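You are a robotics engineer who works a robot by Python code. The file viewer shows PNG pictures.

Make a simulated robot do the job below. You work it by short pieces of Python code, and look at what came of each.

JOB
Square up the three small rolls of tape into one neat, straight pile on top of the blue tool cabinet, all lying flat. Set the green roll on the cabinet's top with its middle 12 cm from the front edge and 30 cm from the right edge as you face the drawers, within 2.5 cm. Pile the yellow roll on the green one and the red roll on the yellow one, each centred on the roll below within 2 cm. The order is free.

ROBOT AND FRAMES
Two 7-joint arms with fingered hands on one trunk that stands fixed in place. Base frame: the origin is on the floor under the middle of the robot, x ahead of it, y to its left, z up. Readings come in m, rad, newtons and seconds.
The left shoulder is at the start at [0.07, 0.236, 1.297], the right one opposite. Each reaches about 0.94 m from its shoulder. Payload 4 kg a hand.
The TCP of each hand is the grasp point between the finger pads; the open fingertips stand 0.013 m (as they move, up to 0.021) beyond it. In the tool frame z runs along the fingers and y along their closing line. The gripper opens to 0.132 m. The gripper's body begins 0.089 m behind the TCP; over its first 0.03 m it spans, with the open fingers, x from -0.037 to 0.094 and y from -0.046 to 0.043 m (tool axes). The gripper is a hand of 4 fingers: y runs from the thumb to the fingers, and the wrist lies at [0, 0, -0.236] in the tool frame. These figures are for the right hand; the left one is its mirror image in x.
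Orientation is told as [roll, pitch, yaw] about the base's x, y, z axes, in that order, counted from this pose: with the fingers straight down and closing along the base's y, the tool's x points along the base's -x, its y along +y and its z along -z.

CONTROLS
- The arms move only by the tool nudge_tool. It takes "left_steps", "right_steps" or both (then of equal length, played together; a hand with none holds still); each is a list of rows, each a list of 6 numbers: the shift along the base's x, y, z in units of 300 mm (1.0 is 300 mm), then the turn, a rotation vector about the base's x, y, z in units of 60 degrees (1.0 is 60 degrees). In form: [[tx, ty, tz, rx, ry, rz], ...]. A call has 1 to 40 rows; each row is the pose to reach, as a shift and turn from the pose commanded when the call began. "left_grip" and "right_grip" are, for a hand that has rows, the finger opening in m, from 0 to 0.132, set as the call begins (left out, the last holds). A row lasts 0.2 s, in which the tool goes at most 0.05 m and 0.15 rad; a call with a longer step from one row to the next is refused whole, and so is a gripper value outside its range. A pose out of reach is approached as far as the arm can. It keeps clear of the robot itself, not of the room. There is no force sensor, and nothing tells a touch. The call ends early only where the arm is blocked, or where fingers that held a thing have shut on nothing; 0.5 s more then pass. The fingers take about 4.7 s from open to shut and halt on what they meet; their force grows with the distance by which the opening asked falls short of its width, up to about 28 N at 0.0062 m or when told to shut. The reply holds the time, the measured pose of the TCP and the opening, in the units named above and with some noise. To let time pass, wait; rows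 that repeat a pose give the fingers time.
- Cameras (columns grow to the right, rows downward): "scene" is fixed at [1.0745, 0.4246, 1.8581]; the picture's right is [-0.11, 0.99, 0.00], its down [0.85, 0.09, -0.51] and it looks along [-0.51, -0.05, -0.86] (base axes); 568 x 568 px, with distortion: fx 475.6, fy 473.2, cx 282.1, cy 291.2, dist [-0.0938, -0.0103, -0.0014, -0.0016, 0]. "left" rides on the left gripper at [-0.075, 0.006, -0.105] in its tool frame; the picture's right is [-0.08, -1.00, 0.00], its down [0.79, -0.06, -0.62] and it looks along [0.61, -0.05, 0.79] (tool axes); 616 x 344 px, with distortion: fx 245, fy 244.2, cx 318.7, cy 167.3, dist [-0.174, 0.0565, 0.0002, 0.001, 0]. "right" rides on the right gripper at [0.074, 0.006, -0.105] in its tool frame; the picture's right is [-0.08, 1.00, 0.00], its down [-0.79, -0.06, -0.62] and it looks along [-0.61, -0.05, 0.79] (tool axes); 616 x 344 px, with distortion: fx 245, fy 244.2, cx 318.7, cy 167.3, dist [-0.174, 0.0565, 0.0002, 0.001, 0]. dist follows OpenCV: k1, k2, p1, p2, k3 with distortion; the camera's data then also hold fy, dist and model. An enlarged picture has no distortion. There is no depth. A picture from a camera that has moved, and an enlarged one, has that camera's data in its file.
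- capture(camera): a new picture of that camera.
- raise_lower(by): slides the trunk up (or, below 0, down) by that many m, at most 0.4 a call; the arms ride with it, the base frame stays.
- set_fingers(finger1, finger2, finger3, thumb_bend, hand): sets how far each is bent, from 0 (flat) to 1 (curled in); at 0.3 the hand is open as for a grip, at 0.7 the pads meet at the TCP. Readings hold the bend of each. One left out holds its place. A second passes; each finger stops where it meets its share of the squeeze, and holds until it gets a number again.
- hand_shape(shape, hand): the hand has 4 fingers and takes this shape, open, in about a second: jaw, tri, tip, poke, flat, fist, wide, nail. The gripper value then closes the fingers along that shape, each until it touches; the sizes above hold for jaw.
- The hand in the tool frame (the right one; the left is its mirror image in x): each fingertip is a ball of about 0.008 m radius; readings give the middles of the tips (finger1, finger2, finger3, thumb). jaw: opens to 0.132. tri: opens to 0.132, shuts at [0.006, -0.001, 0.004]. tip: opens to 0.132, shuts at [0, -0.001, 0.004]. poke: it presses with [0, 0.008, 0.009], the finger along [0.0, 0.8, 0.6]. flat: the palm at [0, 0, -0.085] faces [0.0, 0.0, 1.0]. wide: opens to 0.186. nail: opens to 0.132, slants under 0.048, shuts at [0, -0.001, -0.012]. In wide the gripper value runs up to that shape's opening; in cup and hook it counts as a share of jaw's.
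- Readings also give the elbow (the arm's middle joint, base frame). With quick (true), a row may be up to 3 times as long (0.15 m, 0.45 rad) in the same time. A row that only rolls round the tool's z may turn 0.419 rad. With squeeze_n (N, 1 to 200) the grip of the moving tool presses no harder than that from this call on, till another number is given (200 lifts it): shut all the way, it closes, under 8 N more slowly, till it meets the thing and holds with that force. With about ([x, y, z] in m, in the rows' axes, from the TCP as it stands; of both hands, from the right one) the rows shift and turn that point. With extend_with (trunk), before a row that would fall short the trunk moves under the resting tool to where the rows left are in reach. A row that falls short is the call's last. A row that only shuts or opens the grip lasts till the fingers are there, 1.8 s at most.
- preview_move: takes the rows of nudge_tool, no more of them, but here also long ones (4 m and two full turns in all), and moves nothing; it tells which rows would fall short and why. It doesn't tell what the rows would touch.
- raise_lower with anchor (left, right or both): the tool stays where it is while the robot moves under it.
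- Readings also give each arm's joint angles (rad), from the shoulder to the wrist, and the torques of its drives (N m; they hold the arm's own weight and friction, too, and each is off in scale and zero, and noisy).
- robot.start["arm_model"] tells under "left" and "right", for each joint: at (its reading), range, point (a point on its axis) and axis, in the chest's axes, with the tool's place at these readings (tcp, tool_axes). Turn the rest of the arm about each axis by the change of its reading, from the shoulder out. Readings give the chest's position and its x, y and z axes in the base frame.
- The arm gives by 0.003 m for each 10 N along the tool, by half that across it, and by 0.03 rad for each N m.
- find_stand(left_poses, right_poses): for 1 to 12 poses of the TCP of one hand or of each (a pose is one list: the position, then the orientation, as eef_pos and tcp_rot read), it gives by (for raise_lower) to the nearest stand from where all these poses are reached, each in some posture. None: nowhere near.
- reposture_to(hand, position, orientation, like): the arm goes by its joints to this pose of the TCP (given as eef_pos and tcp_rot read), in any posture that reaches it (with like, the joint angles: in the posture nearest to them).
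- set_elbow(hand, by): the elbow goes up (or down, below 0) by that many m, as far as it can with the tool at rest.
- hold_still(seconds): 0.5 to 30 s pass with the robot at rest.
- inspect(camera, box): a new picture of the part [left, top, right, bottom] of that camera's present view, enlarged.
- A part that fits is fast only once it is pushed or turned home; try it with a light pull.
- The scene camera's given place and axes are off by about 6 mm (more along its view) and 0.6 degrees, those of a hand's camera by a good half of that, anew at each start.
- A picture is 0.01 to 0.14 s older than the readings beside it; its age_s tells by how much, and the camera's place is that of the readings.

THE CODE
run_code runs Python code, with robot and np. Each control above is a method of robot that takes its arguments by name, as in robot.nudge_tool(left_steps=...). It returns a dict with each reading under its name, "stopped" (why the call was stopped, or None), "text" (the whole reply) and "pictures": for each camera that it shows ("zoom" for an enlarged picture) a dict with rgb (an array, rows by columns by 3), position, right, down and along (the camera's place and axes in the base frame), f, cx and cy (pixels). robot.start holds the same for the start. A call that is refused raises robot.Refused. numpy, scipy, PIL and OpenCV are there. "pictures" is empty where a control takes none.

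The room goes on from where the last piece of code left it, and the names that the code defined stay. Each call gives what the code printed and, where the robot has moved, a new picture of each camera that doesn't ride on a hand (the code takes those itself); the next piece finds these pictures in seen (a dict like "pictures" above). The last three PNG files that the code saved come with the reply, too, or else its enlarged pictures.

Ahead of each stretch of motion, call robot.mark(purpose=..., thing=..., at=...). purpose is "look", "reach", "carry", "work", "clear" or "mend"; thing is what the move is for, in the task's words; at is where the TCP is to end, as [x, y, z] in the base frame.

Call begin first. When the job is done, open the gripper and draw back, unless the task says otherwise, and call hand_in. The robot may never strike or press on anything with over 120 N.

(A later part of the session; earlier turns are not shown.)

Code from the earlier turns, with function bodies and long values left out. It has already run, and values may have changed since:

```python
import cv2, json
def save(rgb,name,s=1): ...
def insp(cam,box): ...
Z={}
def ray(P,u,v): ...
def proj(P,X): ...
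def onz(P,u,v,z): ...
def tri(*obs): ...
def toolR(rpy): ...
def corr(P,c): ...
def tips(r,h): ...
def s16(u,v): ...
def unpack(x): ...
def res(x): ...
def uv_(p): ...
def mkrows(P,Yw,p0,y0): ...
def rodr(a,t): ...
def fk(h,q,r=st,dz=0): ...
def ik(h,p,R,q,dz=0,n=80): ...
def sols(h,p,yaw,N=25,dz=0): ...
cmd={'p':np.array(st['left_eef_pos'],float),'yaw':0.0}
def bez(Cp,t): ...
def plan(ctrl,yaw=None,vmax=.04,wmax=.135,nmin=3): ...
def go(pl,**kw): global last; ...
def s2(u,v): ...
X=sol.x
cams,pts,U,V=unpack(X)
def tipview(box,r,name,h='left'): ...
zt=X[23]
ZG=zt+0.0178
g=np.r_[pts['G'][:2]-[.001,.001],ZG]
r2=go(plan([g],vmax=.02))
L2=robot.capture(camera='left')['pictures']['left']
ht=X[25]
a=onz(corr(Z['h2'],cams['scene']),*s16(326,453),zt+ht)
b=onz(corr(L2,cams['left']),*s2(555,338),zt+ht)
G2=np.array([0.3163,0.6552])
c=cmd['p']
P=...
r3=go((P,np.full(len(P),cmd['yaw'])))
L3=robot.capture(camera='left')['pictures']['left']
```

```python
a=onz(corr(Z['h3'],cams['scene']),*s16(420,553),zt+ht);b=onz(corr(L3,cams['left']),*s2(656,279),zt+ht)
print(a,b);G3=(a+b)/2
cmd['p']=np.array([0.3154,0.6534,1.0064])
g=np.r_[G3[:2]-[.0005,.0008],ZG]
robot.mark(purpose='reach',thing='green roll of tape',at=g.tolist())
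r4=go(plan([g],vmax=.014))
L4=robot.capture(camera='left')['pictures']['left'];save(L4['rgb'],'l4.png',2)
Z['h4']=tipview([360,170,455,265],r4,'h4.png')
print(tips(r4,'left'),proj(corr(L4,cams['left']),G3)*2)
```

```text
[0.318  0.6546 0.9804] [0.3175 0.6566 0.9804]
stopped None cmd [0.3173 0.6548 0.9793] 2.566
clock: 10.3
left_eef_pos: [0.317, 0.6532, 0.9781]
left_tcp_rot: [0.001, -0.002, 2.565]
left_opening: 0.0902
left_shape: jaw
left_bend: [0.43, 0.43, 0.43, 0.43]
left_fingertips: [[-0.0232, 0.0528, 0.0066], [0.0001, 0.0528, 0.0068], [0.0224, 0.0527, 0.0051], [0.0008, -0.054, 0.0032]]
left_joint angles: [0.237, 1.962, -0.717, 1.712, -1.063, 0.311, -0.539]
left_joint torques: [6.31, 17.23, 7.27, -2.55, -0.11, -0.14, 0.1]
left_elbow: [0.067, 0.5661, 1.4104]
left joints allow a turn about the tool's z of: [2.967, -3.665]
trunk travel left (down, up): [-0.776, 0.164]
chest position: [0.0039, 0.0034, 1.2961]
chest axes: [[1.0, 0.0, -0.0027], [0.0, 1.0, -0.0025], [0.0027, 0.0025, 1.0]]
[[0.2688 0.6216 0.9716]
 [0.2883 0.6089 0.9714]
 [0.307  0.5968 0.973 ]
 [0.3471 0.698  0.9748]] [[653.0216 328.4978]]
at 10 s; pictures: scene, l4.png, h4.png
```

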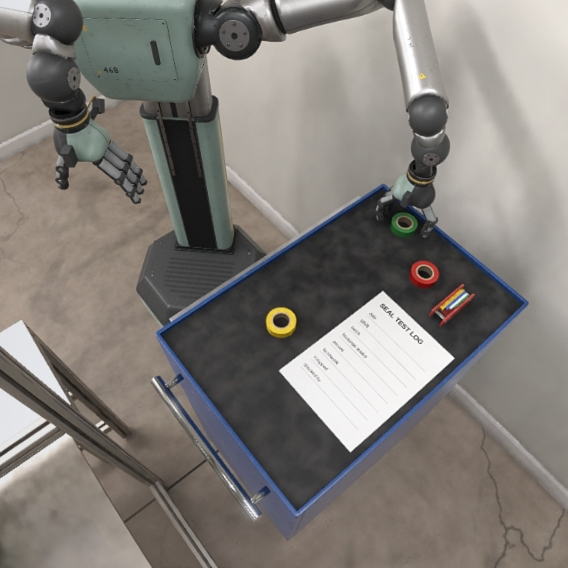

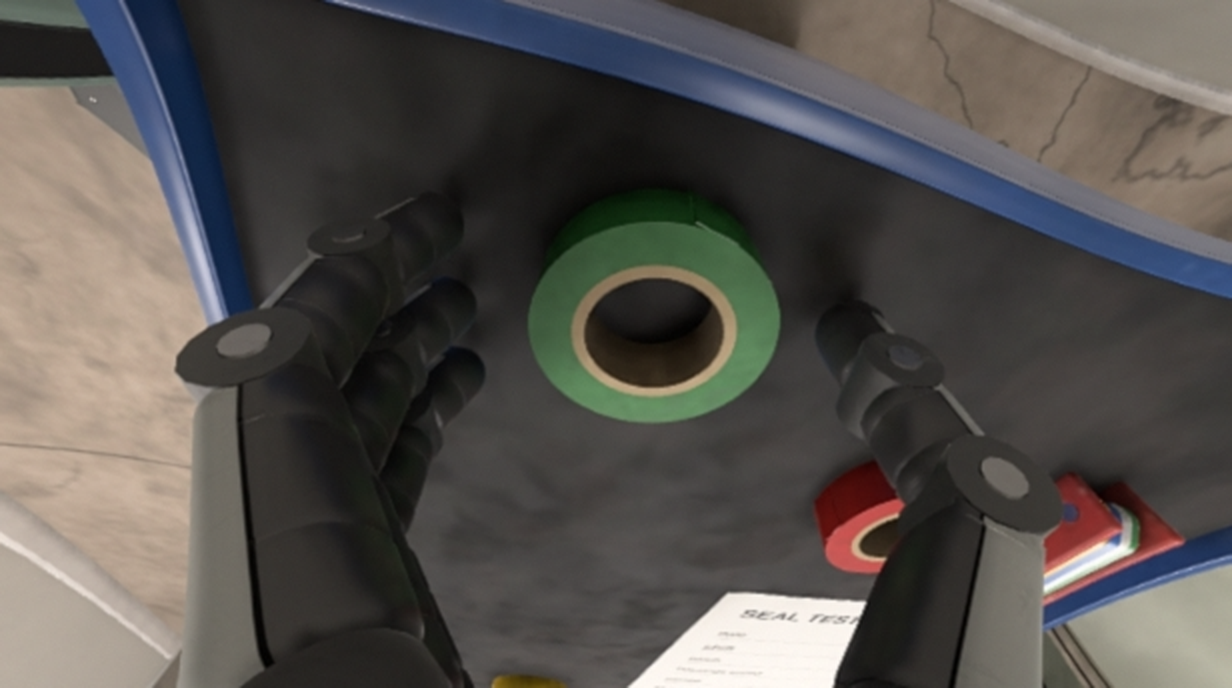

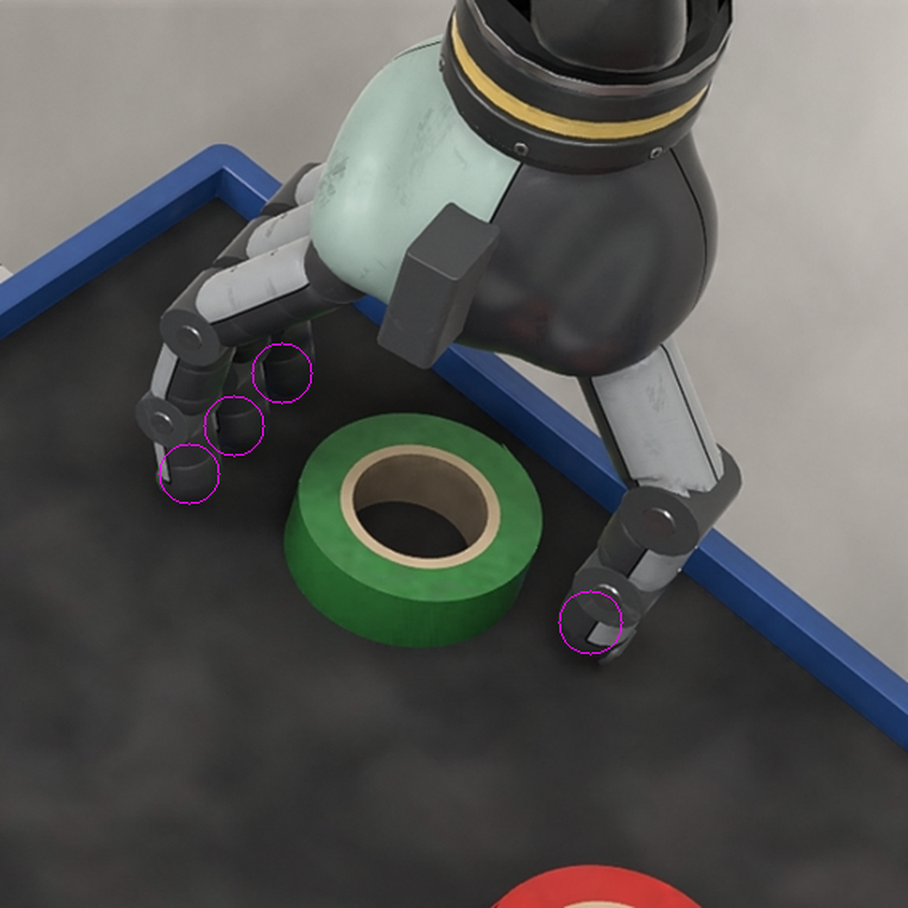

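```python
cmd['p']=np.array([0.3170,0.6535,0.9783])
def stay(n=1): return (np.tile(cmd['p'],(n,1)),np.full(n,cmd['yaw']))
r5=go(stay(1),left_grip=0.0,squeeze_n=10)
L5=robot.capture(camera='left')['pictures']['left'];save(L5['rgb'],'l5.png',2)
Z['h5']=tipview([360,170,455,265],r5,'h5.png')
print(tips(r5,'left'))
```

```text
stopped None cmd [0.317  0.6535 0.9783] 2.566
clock: 13.1
left_eef_pos: [0.3169, 0.6531, 0.978]
left_tcp_rot: [0.001, -0.002, 2.565]
left_opening: 0.05
left_shape: jaw
left_bend: [0.59, 0.54, 0.59, 0.52]
left_fingertips: [[-0.0234, 0.0258, 0.0042], [-0.0004, 0.0338, 0.0049], [0.0233, 0.0258, 0.005], [-0.0001, -0.039, 0.003]]
left_joint angles: [0.237, 1.962, -0.717, 1.712, -1.063, 0.312, -0.539]
left_joint torques: [7.2, 17.79, 7.14, -2.41, -0.02, -0.05, 0.06]
left_elbow: [0.067, 0.5661, 1.4104]
left joints allow a turn about the tool's z of: [2.967, -3.665]
trunk travel left (down, up): [-0.776, 0.164]
chest position: [0.0038, 0.0034, 1.2961]
chest axes: [[1.0, 0.0, -0.0026], [0.0, 1.0, -0.0024], [0.0026, 0.0024, 1.0]]
[[0.2832 0.6442 0.9739]
 [0.2981 0.625  0.9731]
 [0.3224 0.6188 0.973 ]
 [0.3381 0.6858 0.975 ]]
at 13 s; pictures: scene, l5.png, h5.png
```

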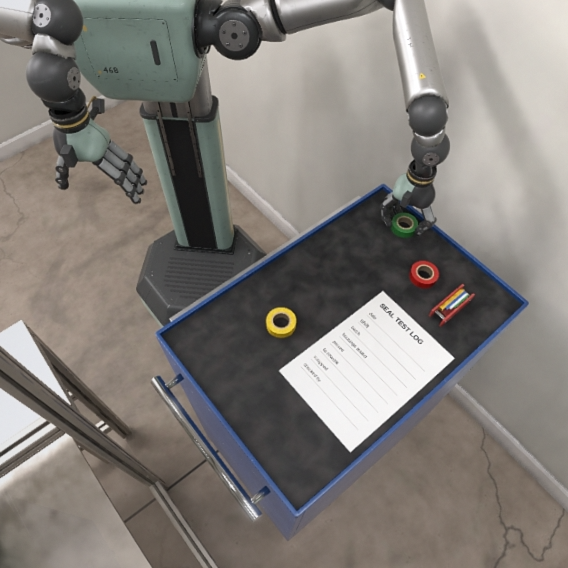

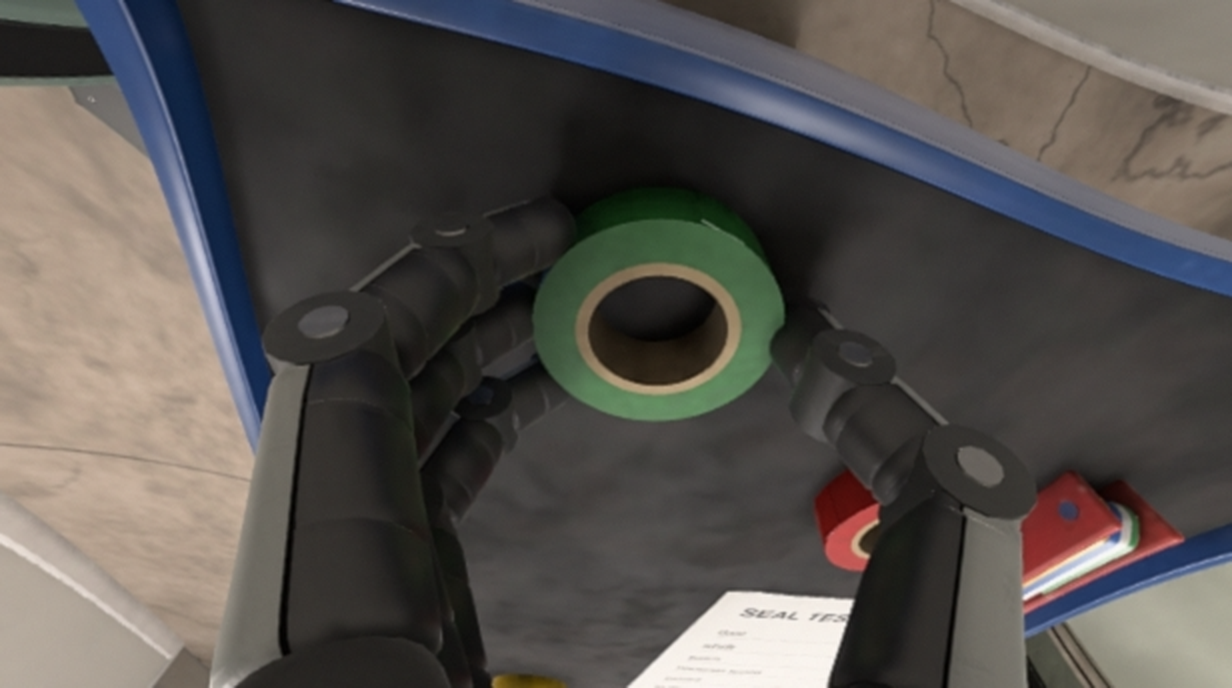

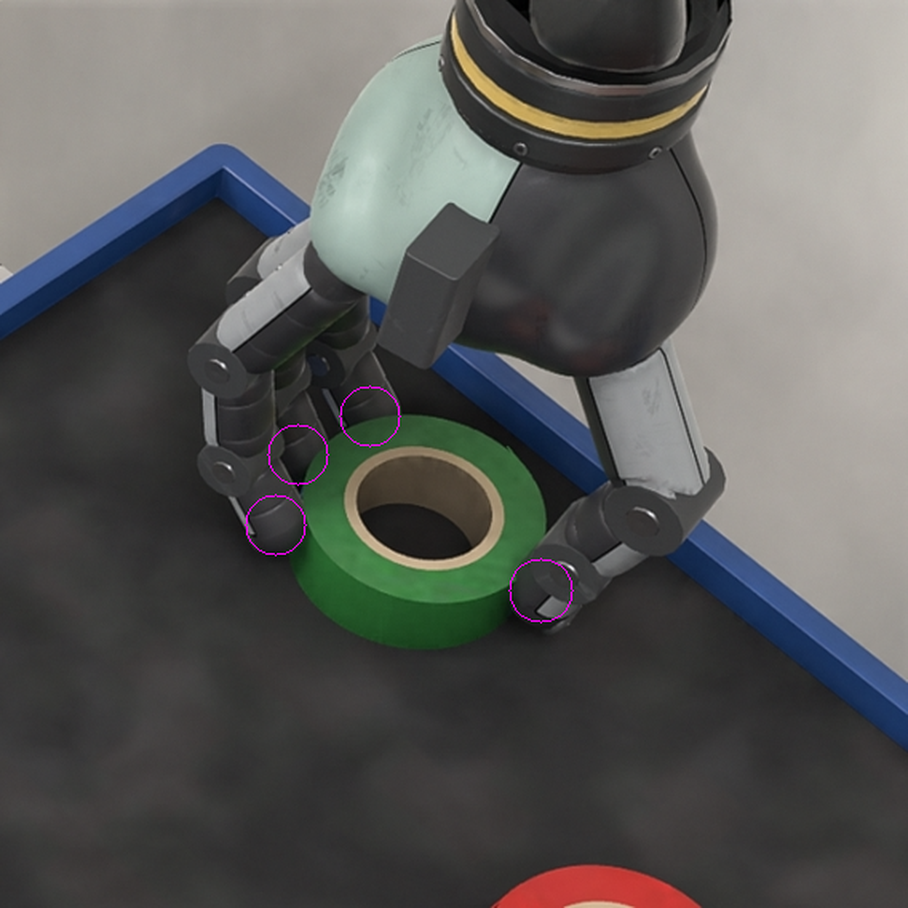

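```python
TGT=pts['FR']+.2925*U+.1125*V;print(TGT)
def ydir(yaw): return np.array([-np.sin(np.radians(yaw)),np.cos(np.radians(yaw))])
tp=TGT[:2]+0.003*ydir(154)
robot.mark(purpose='carry',thing='green roll of tape',at=[float(tp[0]),float(tp[1]),0.978])
c=cmd['p']
r6=go(plan([np.r_[c[:2],1.09],np.r_[tp,1.10],np.r_[tp,1.012]],154,vmax=.038))
L6=robot.capture(camera='left')['pictures']['left'];save(L6['rgb'],'l6.png',2)
Z['h6']=tipview([240,225,360,345],r6,'h6.png')
```

```text
[0.5375 0.4233 0.971 ]
stopped None cmd [0.5362 0.4206 1.012 ] 2.688
clock: 16.1
left_eef_pos: [0.5357, 0.4244, 1.0121]
left_tcp_rot: [0.002, -0.003, 2.686]
left_opening: 0.0498
left_shape: jaw
left_bend: [0.59, 0.55, 0.59, 0.52]
left_fingertips: [[-0.0234, 0.0258, 0.0042], [-0.0004, 0.0338, 0.0049], [0.0233, 0.0258, 0.005], [0.0, -0.0403, 0.0033]]
left_joint angles: [-0.813, 2.34, 0.429, 1.676, -0.983, 0.442, 0.257]
left_joint torques: [18.15, 6.73, 6.84, -3.14, 0.13, -0.16, 0.1]
left_elbow: [0.2721, 0.4746, 1.4491]
left joints allow a turn about the tool's z of: [3.316, -2.793]
trunk travel left (down, up): [-0.776, 0.164]
chest position: [0.0043, 0.0029, 1.2967]
chest axes: [[1.0, 0.0, -0.0036], [0.0, 1.0, -0.0019], [0.0036, 0.0019, 1.0]]
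at 16 s; pictures: scene, l6.png, h6.png
```

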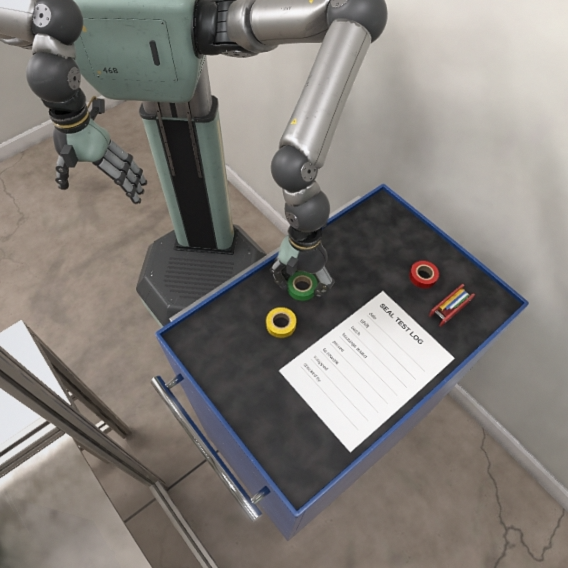

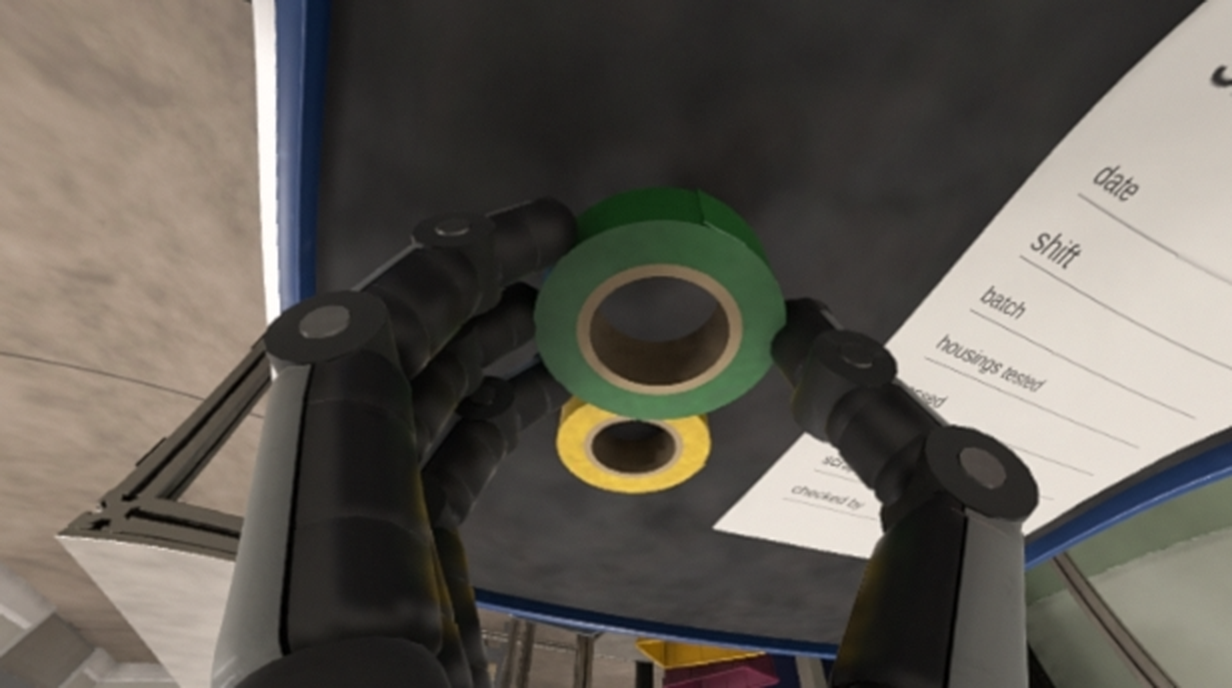

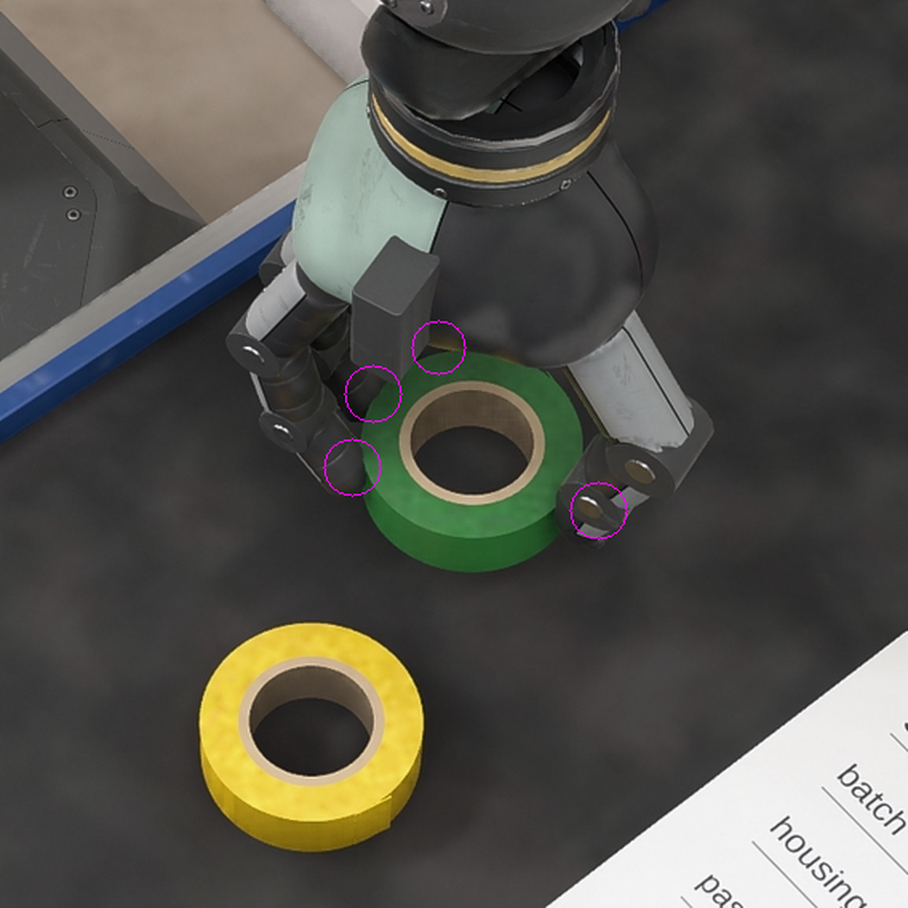

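```python
zz=zt+ht+(1.0121-0.978)
a=onz(corr(Z['h6'],cams['scene']),*s16(472,442),zz);b=onz(corr(L6,cams['left']),*s2(660,331),zz)
print(a,b,TGT,uv_(a)+[.0075,.0075,0])
print('Y',onz(corr(Z['h6'],cams['scene']),*s16(311.5,721),zt+ht),onz(corr(L6,cams['left']),*s2(633.5,447),zt+ht),pts['Y'])
print('P3',onz(corr(L6,cams['left']),*s2(712,527),zt),pts['P3'])
rr=robot.capture(camera='left');print(rr.keys(),rr['text'])
```

```text
[0.5382 0.4237 1.0145] [0.5376 0.4275 1.0145] [0.5375 0.4233 0.971 ] [0.2998 0.1208 1.0145]
Y [0.6126 0.3862 0.9804] [0.6147 0.389  0.9804] [0.6126 0.3865 0.9804]
P3 [0.7204 0.3945 0.9615] [0.7173 0.3924 0.962 ]
dict_keys(['stopped', 'text', 'taken', 'pictures']) taken
at 16 s; pictures: none, as the robot has not moved
```

```python
r7=go(plan([np.r_[cmd['p'][:2],0.9776]],vmax=.012))
L7=robot.capture(camera='left')['pictures']['left'];save(L7['rgb'],'l7.png',2)
Z['h7']=tipview([240,225,360,345],r7,'h7.png')
```

```text
stopped None cmd [0.5362 0.4206 0.9776] 2.688
clock: 17.2
left_eef_pos: [0.5373, 0.4221, 0.9775]
left_tcp_rot: [0.004, -0.003, 2.684]
left_opening: 0.0498
left_shape: jaw
left_bend: [0.59, 0.55, 0.59, 0.52]
left_fingertips: [[-0.0234, 0.0258, 0.0042], [-0.0009, 0.034, 0.0053], [0.0233, 0.0253, 0.0055], [0.0, -0.0403, 0.0033]]
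left_joint angles: [-0.892, 2.342, 0.433, 1.662, -0.925, 0.4, 0.271]
left_joint torques: [17.44, 6.15, 6.25, -2.64, 0.2, -0.19, 0.1]
left_elbow: [0.2845, 0.4711, 1.4323]
left joints allow a turn about the tool's z of: [3.316, -2.793]
trunk travel left (down, up): [-0.776, 0.164]
chest position: [0.0043, 0.0026, 1.2968]
chest axes: [[1.0, 0.0, -0.0036], [0.0, 1.0, -0.0016], [0.0036, 0.0016, 1.0]]
at 17 s; pictures: scene, l7.png, h7.png
```

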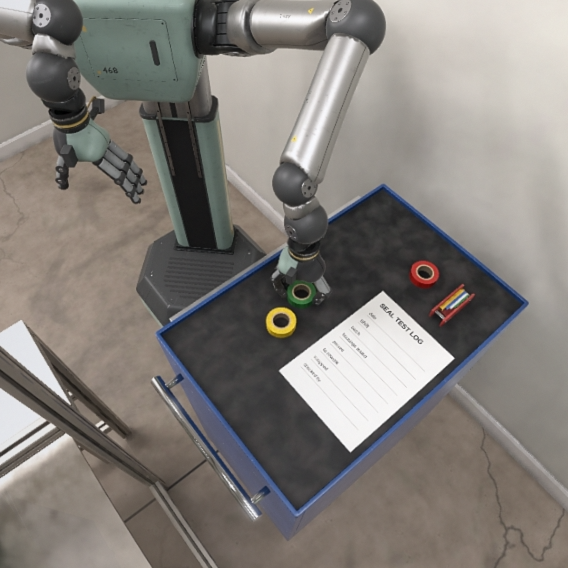

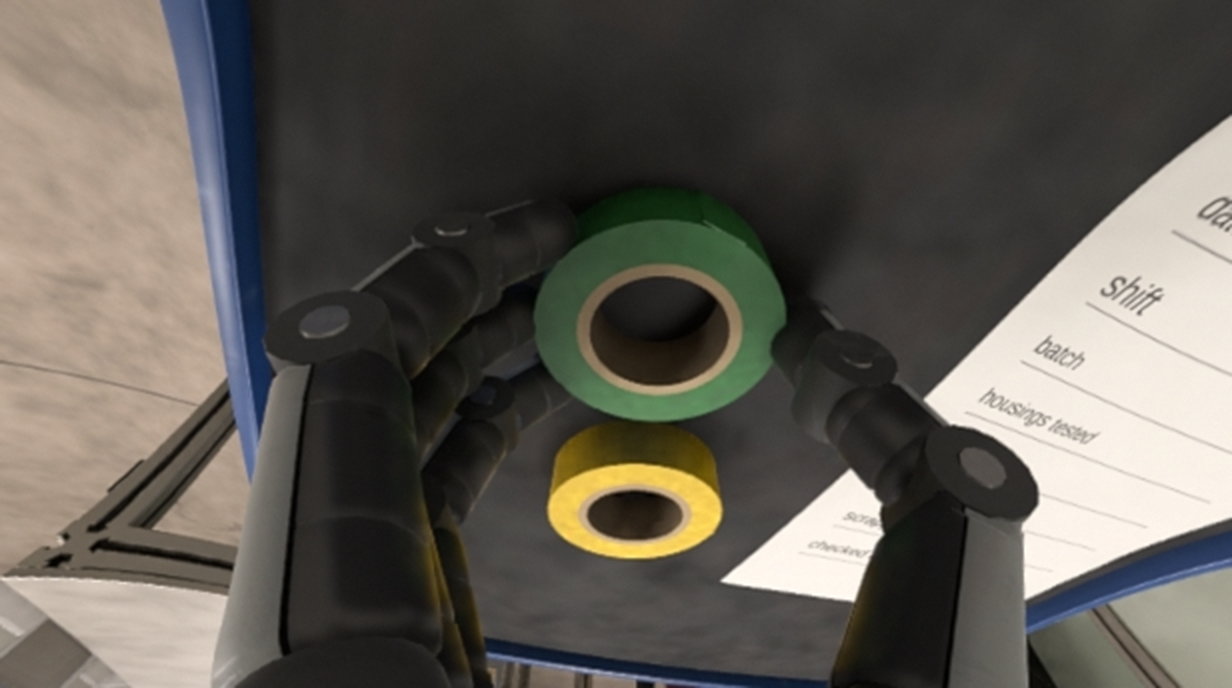

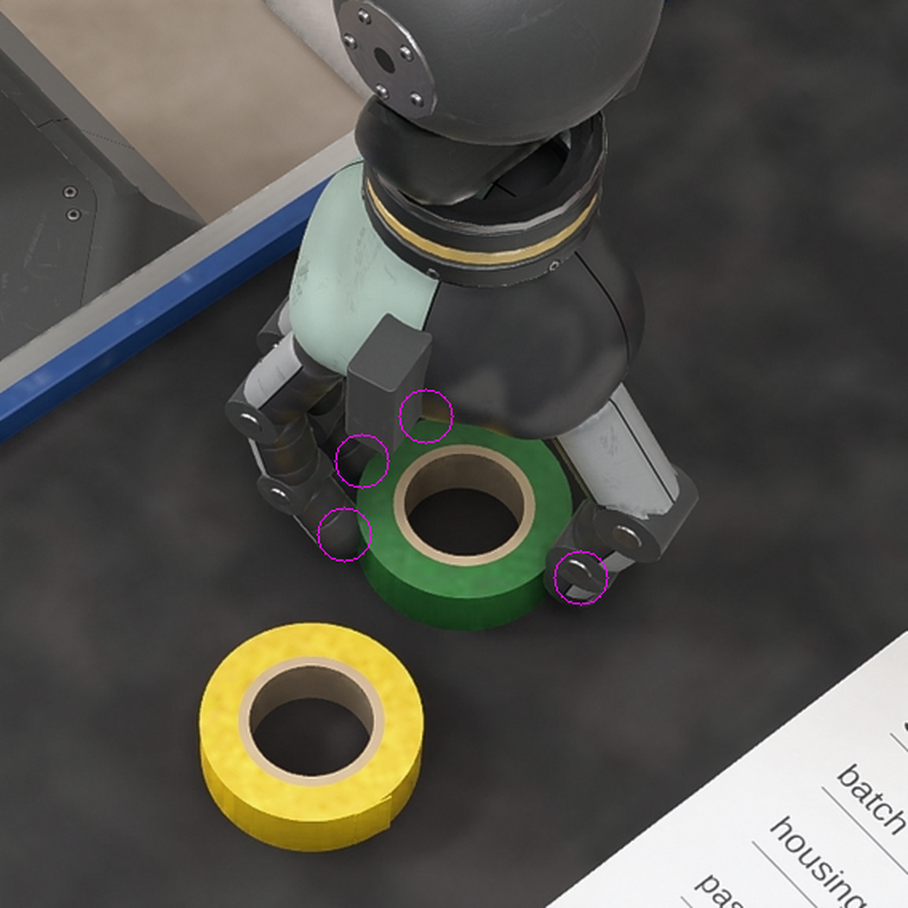

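```python
robot.mark(purpose='clear',thing='green roll of tape',at=cmd['p'].tolist())
r8=go(stay(1),left_grip=0.09)
if r8['left_opening']>0.08:
    yp=pts['Y'][:2]+0.001*ydir(154)
    robot.mark(purpose='reach',thing='yellow roll of tape',at=[float(yp[0]),float(yp[1]),0.978])
    c=cmd['p']
    r9=go(plan([np.r_[c[:2],1.03],np.r_[yp,1.035],np.r_[yp,1.004]],vmax=.024))
L9=robot.capture(camera='left')['pictures']['left'];save(L9['rgb'],'l9.png',2)
Z['h9']=tipview([225,245,345,365],last,'h9.png')
print(proj(corr(L9,cams['left']),pts['Y'])*2,proj(corr(Z['h9'],cams['scene']),pts['Y'])*1.6)
print('green',onz(corr(Z['h7'],cams['scene']),*s16(464,505),zt+ht))
```

```text
stopped None cmd [0.5362 0.4206 0.9776] 2.688
clock: 19.1
left_eef_pos: [0.5369, 0.422, 0.9777]
left_tcp_rot: [0.002, -0.003, 2.686]
left_opening: 0.0907
left_shape: jaw
left_bend: [0.43, 0.43, 0.43, 0.43]
left_fingertips: [[-0.0227, 0.0529, 0.0051], [-0.0003, 0.0527, 0.005], [0.0233, 0.0528, 0.004], [-0.0004, -0.0561, 0.0038]]
left_joint angles: [-0.892, 2.34, 0.431, 1.665, -0.925, 0.396, 0.272]
left_joint torques: [18.9, 6.61, 6.36, -3.02, 0.03, -0.07, 0.06]
left_elbow: [0.2815, 0.4747, 1.4333]
left joints allow a turn about the tool's z of: [3.316, -2.793]
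trunk travel left (down, up): [-0.776, 0.164]
chest position: [0.0043, 0.0026, 1.2967]
chest axes: [[1.0, 0.0, -0.0036], [0.0, 1.0, -0.0016], [0.0036, 0.0016, 1.0]]
stopped None cmd [0.6122 0.3856 1.004 ] 2.688
clock: 21.0
left_eef_pos: [0.612, 0.3875, 1.0031]
left_tcp_rot: [0.002, -0.003, 2.684]
left_opening: 0.0908
left_shape: jaw
left_bend: [0.43, 0.43, 0.43, 0.43]
left_fingertips: [[-0.0227, 0.0529, 0.0051], [-0.0003, 0.0527, 0.005], [0.0233, 0.0528, 0.004], [0.0001, -0.0554, 0.0042]]
left_joint angles: [-1.0, 2.548, 0.497, 1.395, -0.922, 0.578, 0.281]
left_joint torques: [22.72, 3.8, 5.68, -3.94, 0.09, -0.15, 0.12]
left_elbow: [0.3316, 0.4177, 1.4349]
left joints allow a turn about the tool's z of: [3.316, -2.793]
trunk travel left (down, up): [-0.776, 0.164]
chest position: [0.0046, 0.0026, 1.2967]
chest axes: [[1.0, 0.0, -0.0038], [0.0, 1.0, -0.0016], [0.0038, 0.0016, 1.0]]
[[634.1359 279.3892]] [[425.2199 569.1222]]
green [0.5383 0.4229 0.9804]
at 21 s; pictures: scene, l9.png, h9.png
```

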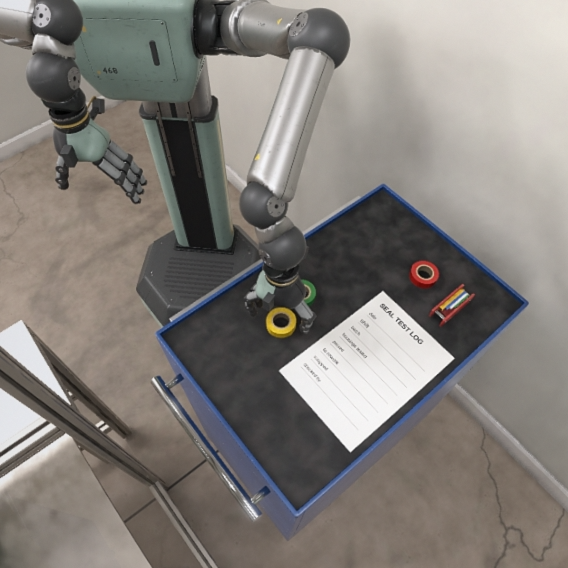

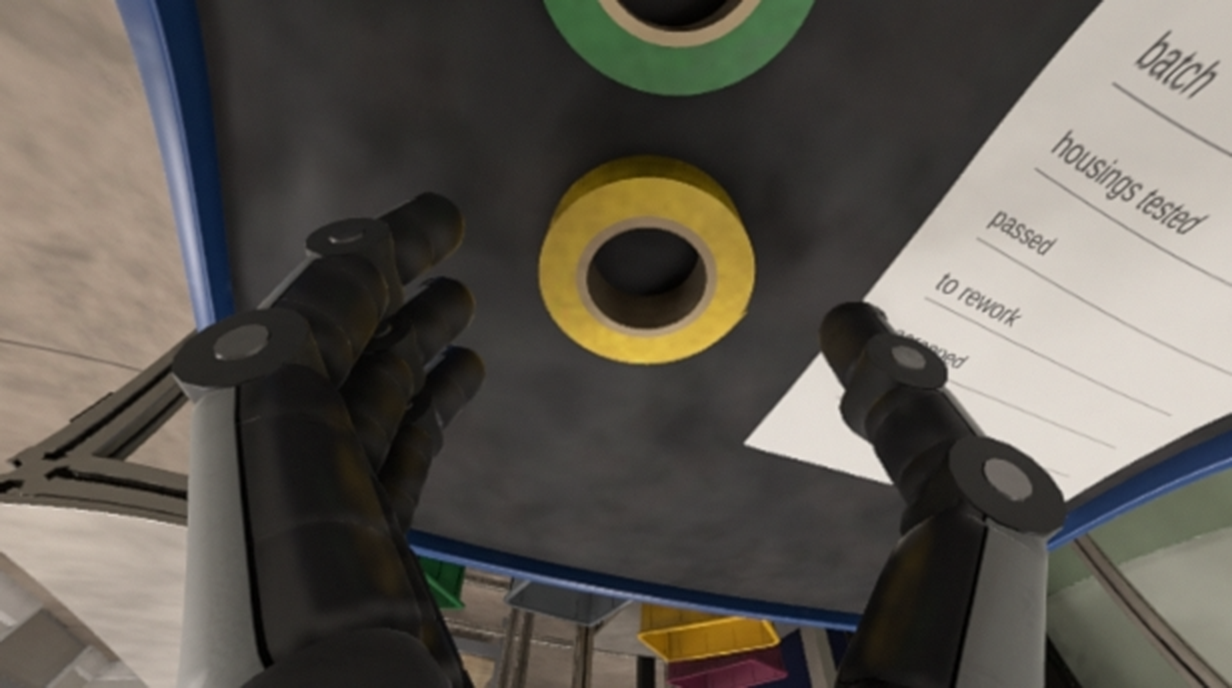

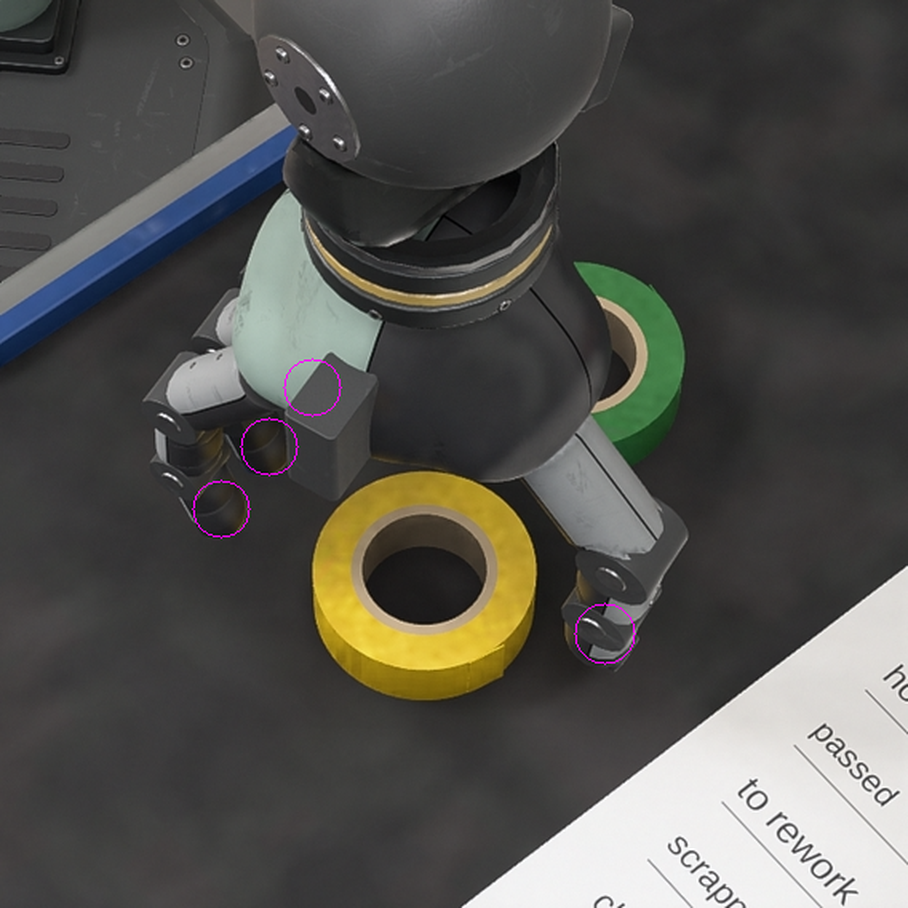

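```python
def blob(P,col):
    hsv=cv2.cvtColor(np.asarray(P['rgb']).astype(np.uint8),cv2.COLOR_RGB2HSV);H,S_,V_=[hsv[...,i].astype(int) for i in range(3)]
    m={'y':(H>17)&(H<35),'r':(H<8)|(H>170),'g':(H>45)&(H<85)}[col]&(S_>110)&(V_>50)
    n,lab,stt,cen=cv2.connectedComponentsWithStats(m.astype(np.uint8));i=1+np.argmax(stt[1:,4])
    return np.array([stt[i,0]+stt[i,2]/2,stt[i,1]+stt[i,3]/2])
ref=blob(L4,'g')
pl=plan([cmd['p']+[0,-.0005,-.0250]],vmax=.014)
pv=robot.preview_move(left_steps=mkrows(*pl,cmd['p'],cmd['yaw']))['text'];print(pv)
if pv.startswith('every'):
    r10=go(pl)
    L10=robot.capture(camera='left')['pictures']['left'];b=blob(L10,'y');print(b,ref)
    if np.linalg.norm(b-ref)<14 and abs(r10['left_eef_pos'][2]-.978)<.002:
        r11=go(stay(1),left_grip=0.0,squeeze_n=10)
    L11=robot.capture(camera='left')['pictures']['left'];save(L11['rgb'],'l11.png',2)
    Z['h11']=tipview([225,245,345,365],last,'h11.png')
```

```text
every row is in reach
left fingertips at the last pose, as now bent (base frame): [[0.569, 0.349, 0.974], [0.589, 0.339, 0.973], [0.61, 0.329, 0.974], [0.637, 0.436, 0.975]]
stopped None cmd [0.6122 0.3851 0.979 ] 2.688
clock: 22.1
left_eef_pos: [0.613, 0.3882, 0.9783]
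left_tcp_rot: [0.002, -0.005, 2.686]
left_opening: 0.0908
left_shape: jaw
left_bend: [0.43, 0.43, 0.43, 0.43]
left_fingertips: [[-0.0227, 0.0529, 0.0051], [-0.0003, 0.0527, 0.005], [0.0233, 0.0528, 0.004], [0.0001, -0.0554, 0.0042]]
left_joint angles: [-1.052, 2.55, 0.501, 1.382, -0.887, 0.548, 0.295]
left_joint torques: [23.27, 3.55, 5.64, -4.0, 0.12, -0.14, 0.11]
left_elbow: [0.3412, 0.4186, 1.4208]
left joints allow a turn about the tool's z of: [3.316, -2.793]
trunk travel left (down, up): [-0.776, 0.164]
chest position: [0.0061, 0.0017, 1.2965]
chest axes: [[1.0, 0.0, -0.0041], [0.0, 1.0, -0.0014], [0.0041, 0.0014, 1.0]]
[323.5 151. ] [335.5 111.5]
at 22 s; pictures: scene, l11.png, h11.png
```

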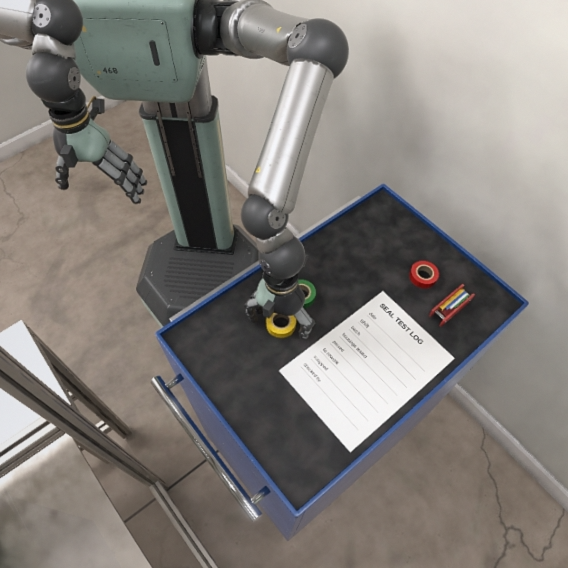

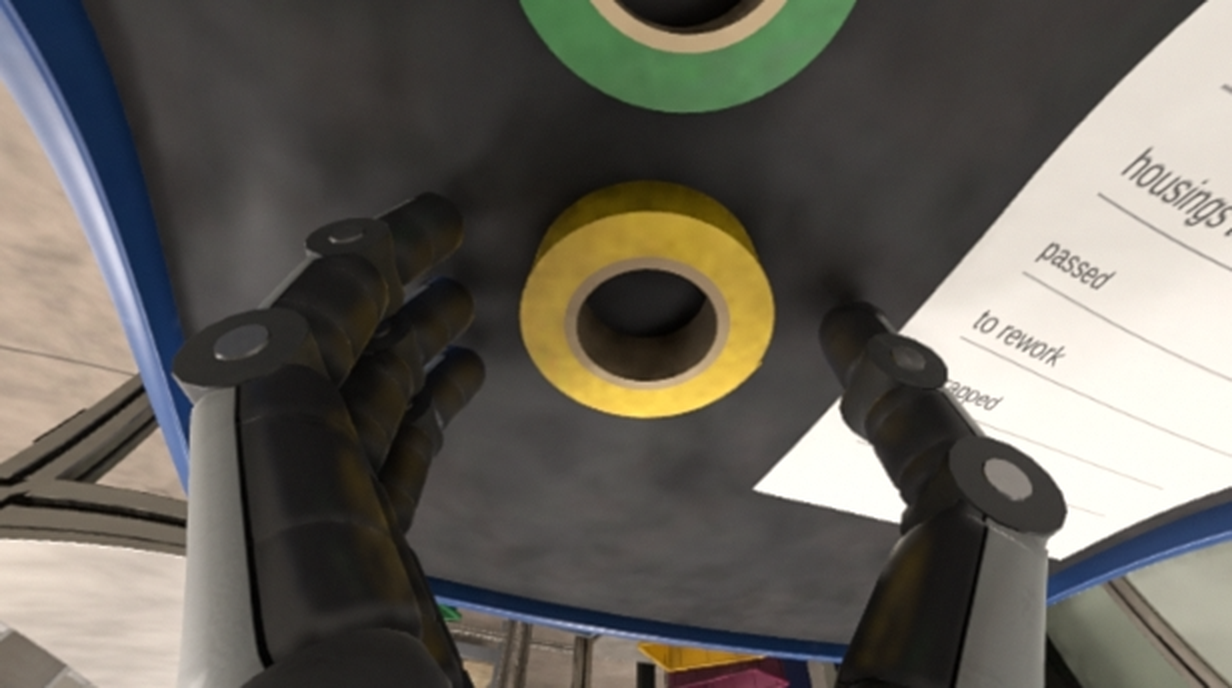

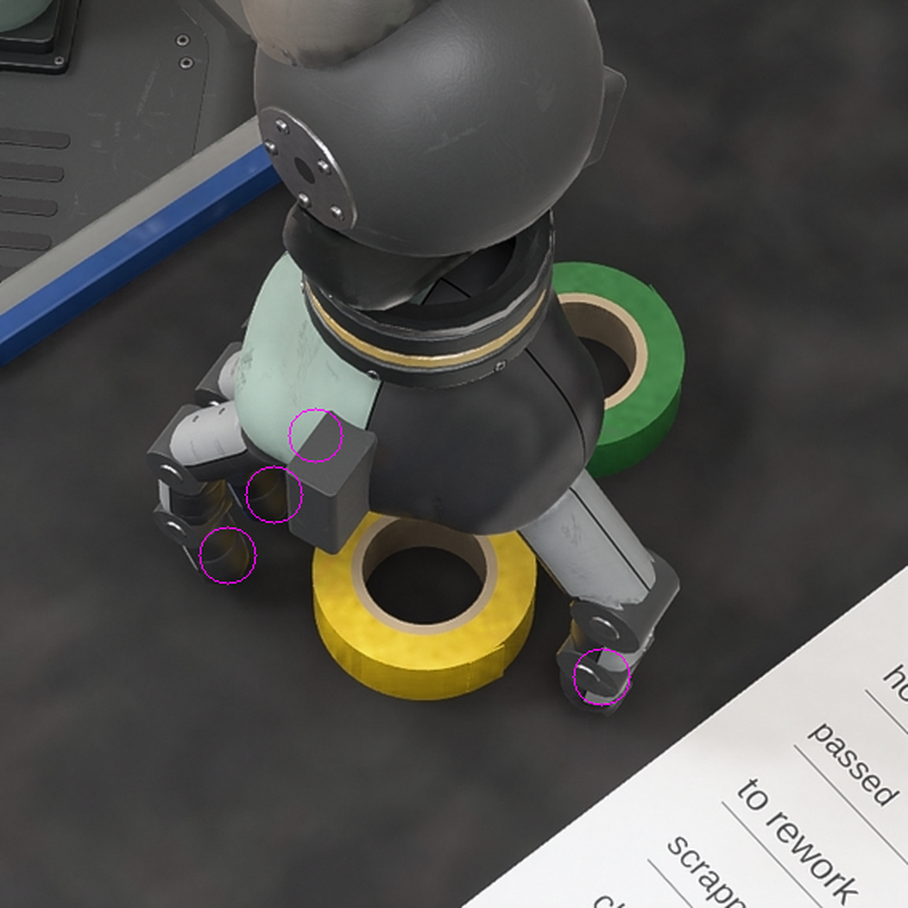

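```python
ref=np.array([325,152.])
r11=go(stay(1),left_grip=0.0,squeeze_n=10)
L11=robot.capture(camera='left')['pictures']['left'];print(blob(L11,'y'))
GP=np.array([0.5383,0.4229])
if 0.044<r11['left_opening']<0.064 and np.linalg.norm(blob(L11,'y')-ref)<12:
    tp=np.array([0.5368,0.4210])
    robot.mark(purpose='carry',thing='yellow roll of tape',at=[float(tp[0]),float(tp[1]),0.997])
    c=cmd['p']
    r12=go(plan([np.r_[c[:2],1.035],np.r_[tp,1.04],np.r_[tp,1.012]],vmax=.022))
L12=robot.capture(camera='left')['pictures']['left'];save(L12['rgb'],'l12.png',2);print(blob(L12,'y'))
Z['h12']=tipview([255,240,350,335],last,'h12.png')
```

```text
stopped None cmd [0.6122 0.3851 0.979 ] 2.688
clock: 25.1
left_eef_pos: [0.6132, 0.3881, 0.9782]
left_tcp_rot: [0.002, -0.003, 2.686]
left_opening: 0.0502
left_shape: jaw
left_bend: [0.59, 0.55, 0.59, 0.52]
left_fingertips: [[-0.0229, 0.0261, 0.0052], [0.0002, 0.0345, 0.0044], [0.0235, 0.0245, 0.0045], [-0.0008, -0.0399, 0.0028]]
left_joint angles: [-1.054, 2.55, 0.503, 1.381, -0.885, 0.548, 0.295]
left_joint torques: [22.28, 4.06, 5.41, -4.0, 0.05, -0.12, 0.06]
left_elbow: [0.3424, 0.4164, 1.4188]
left joints allow a turn about the tool's z of: [3.316, -2.793]
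trunk travel left (down, up): [-0.776, 0.164]
chest position: [0.0059, 0.0017, 1.2965]
chest axes: [[1.0, 0.0, -0.004], [0.0, 1.0, -0.0014], [0.004, 0.0014, 1.0]]
[330. 152.]
stopped None cmd [0.5368 0.421  1.012 ] 2.688
clock: 27.1
left_eef_pos: [0.5368, 0.4221, 1.013]
left_tcp_rot: [0.002, -0.003, 2.686]
left_opening: 0.0502
left_shape: jaw
left_bend: [0.59, 0.55, 0.6, 0.51]
left_fingertips: [[-0.0229, 0.0261, 0.0052], [-0.0001, 0.0328, 0.0056], [0.0235, 0.0245, 0.0045], [-0.0008, -0.0399, 0.0028]]
left_joint angles: [-0.815, 2.342, 0.433, 1.676, -0.983, 0.442, 0.258]
left_joint torques: [19.17, 6.57, 6.47, -3.19, -0.05, -0.02, 0.01]
left_elbow: [0.2718, 0.4725, 1.4477]
left joints allow a turn about the tool's z of: [3.316, -2.793]
trunk travel left (down, up): [-0.776, 0.164]
chest position: [0.0056, 0.0019, 1.2969]
chest axes: [[1.0, 0.0, -0.0037], [0.0, 1.0, -0.0016], [0.0037, 0.0016, 1.0]]
[330.  151.5]
at 27 s; pictures: scene, l12.png, h12.png
```

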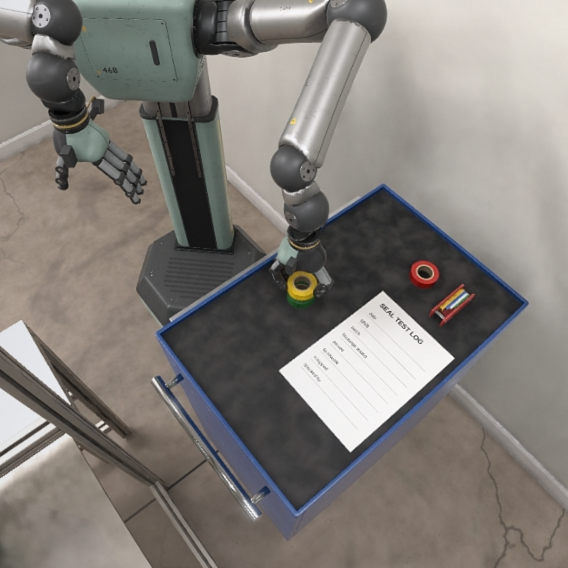

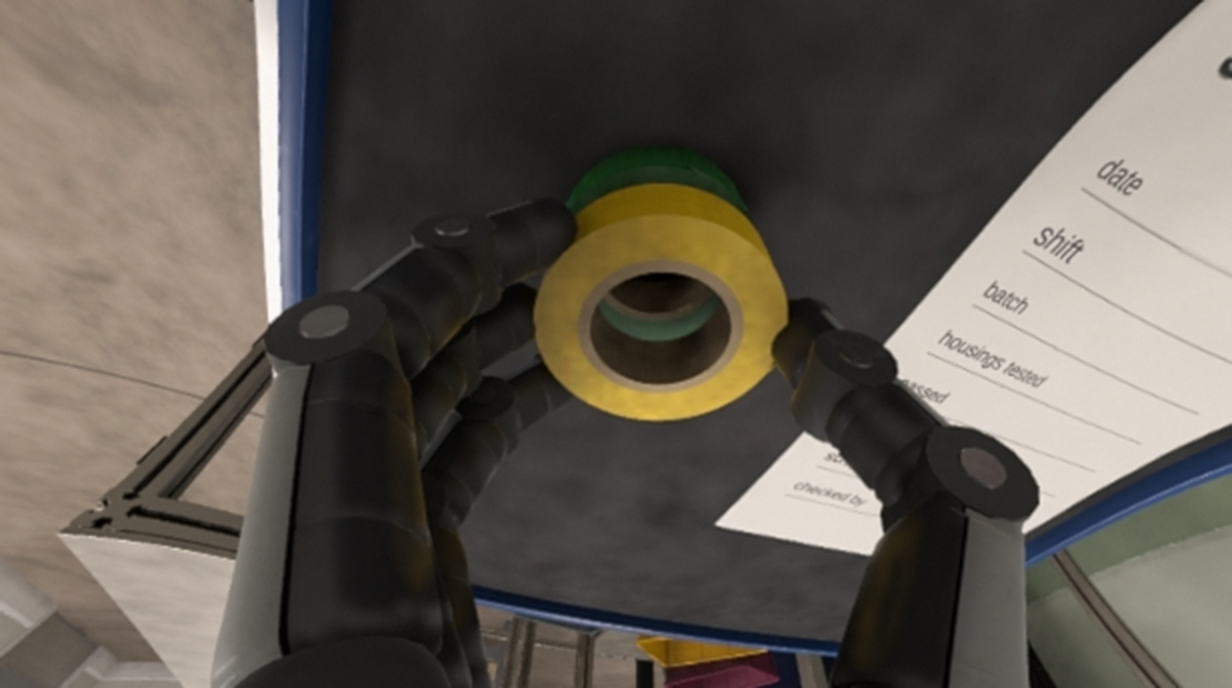

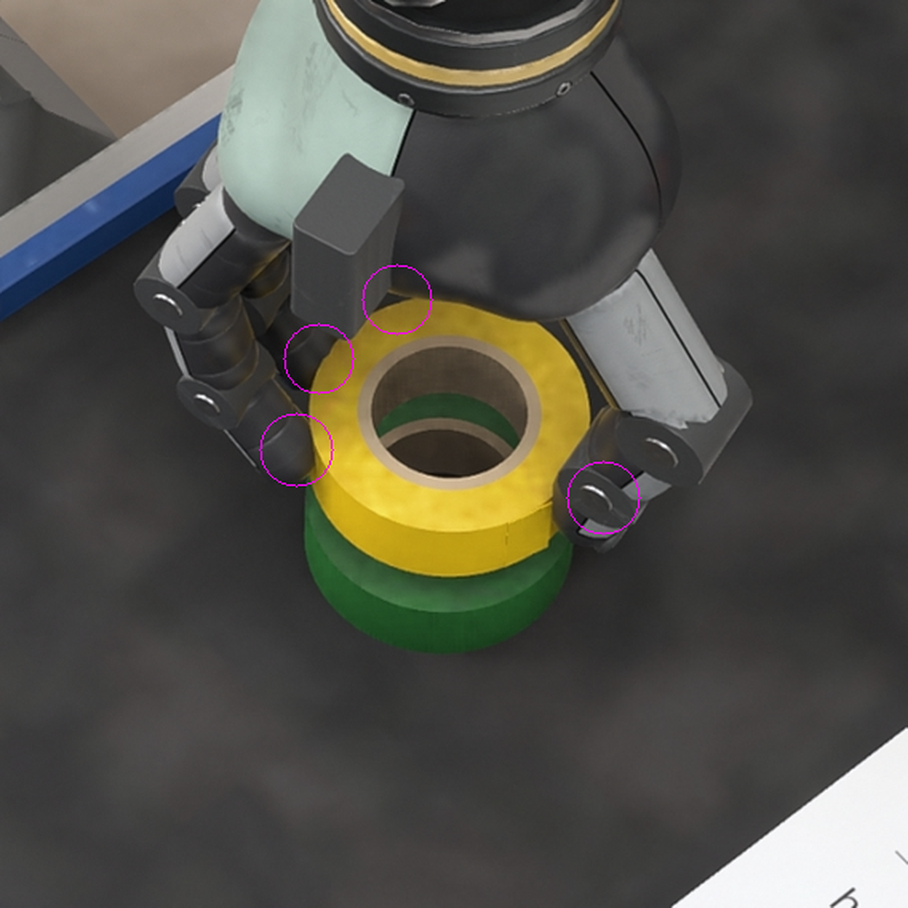

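```python
zz=zt+ht+(1.013-0.9782)
a=onz(corr(Z['h12'],cams['scene']),*s16(449.5,412),zz);print(a,GP)
d=np.clip(GP-a[:2],-.003,.003)
r13=go(plan([cmd['p']+np.r_[d,-0.0162]],vmax=.008))
L13=robot.capture(camera='left')['pictures']['left'];save(L13['rgb'],'l13.png',2);print(blob(L13,'y'))
Z['h13']=tipview([255,240,350,335],last,'h13.png')
```

```text
[0.5381 0.4229 1.0152] [0.5383 0.4229]
stopped None cmd [0.537  0.421  0.9958] 2.688
clock: 28.1
left_eef_pos: [0.5381, 0.4212, 0.9965]
left_tcp_rot: [0.002, -0.003, 2.684]
left_opening: 0.0503
left_shape: jaw
left_bend: [0.59, 0.55, 0.6, 0.51]
left_fingertips: [[-0.0229, 0.0261, 0.0052], [-0.0001, 0.0328, 0.0056], [0.0235, 0.0245, 0.0045], [-0.0008, -0.0399, 0.0028]]
left_joint angles: [-0.853, 2.344, 0.433, 1.663, -0.955, 0.426, 0.262]
left_joint torques: [17.04, 6.7, 5.93, -3.11, 0.26, -0.06, 0.02]
left_elbow: [0.2799, 0.4762, 1.443]
left joints allow a turn about the tool's z of: [3.316, -2.793]
trunk travel left (down, up): [-0.776, 0.164]
chest position: [0.004, 0.002, 1.2978]
chest axes: [[1.0, 0.0001, -0.0032], [-0.0001, 1.0, -0.0014], [0.0032, 0.0014, 1.0]]
[331.  151.5]
at 28 s; pictures: scene, l13.png, h13.png
```

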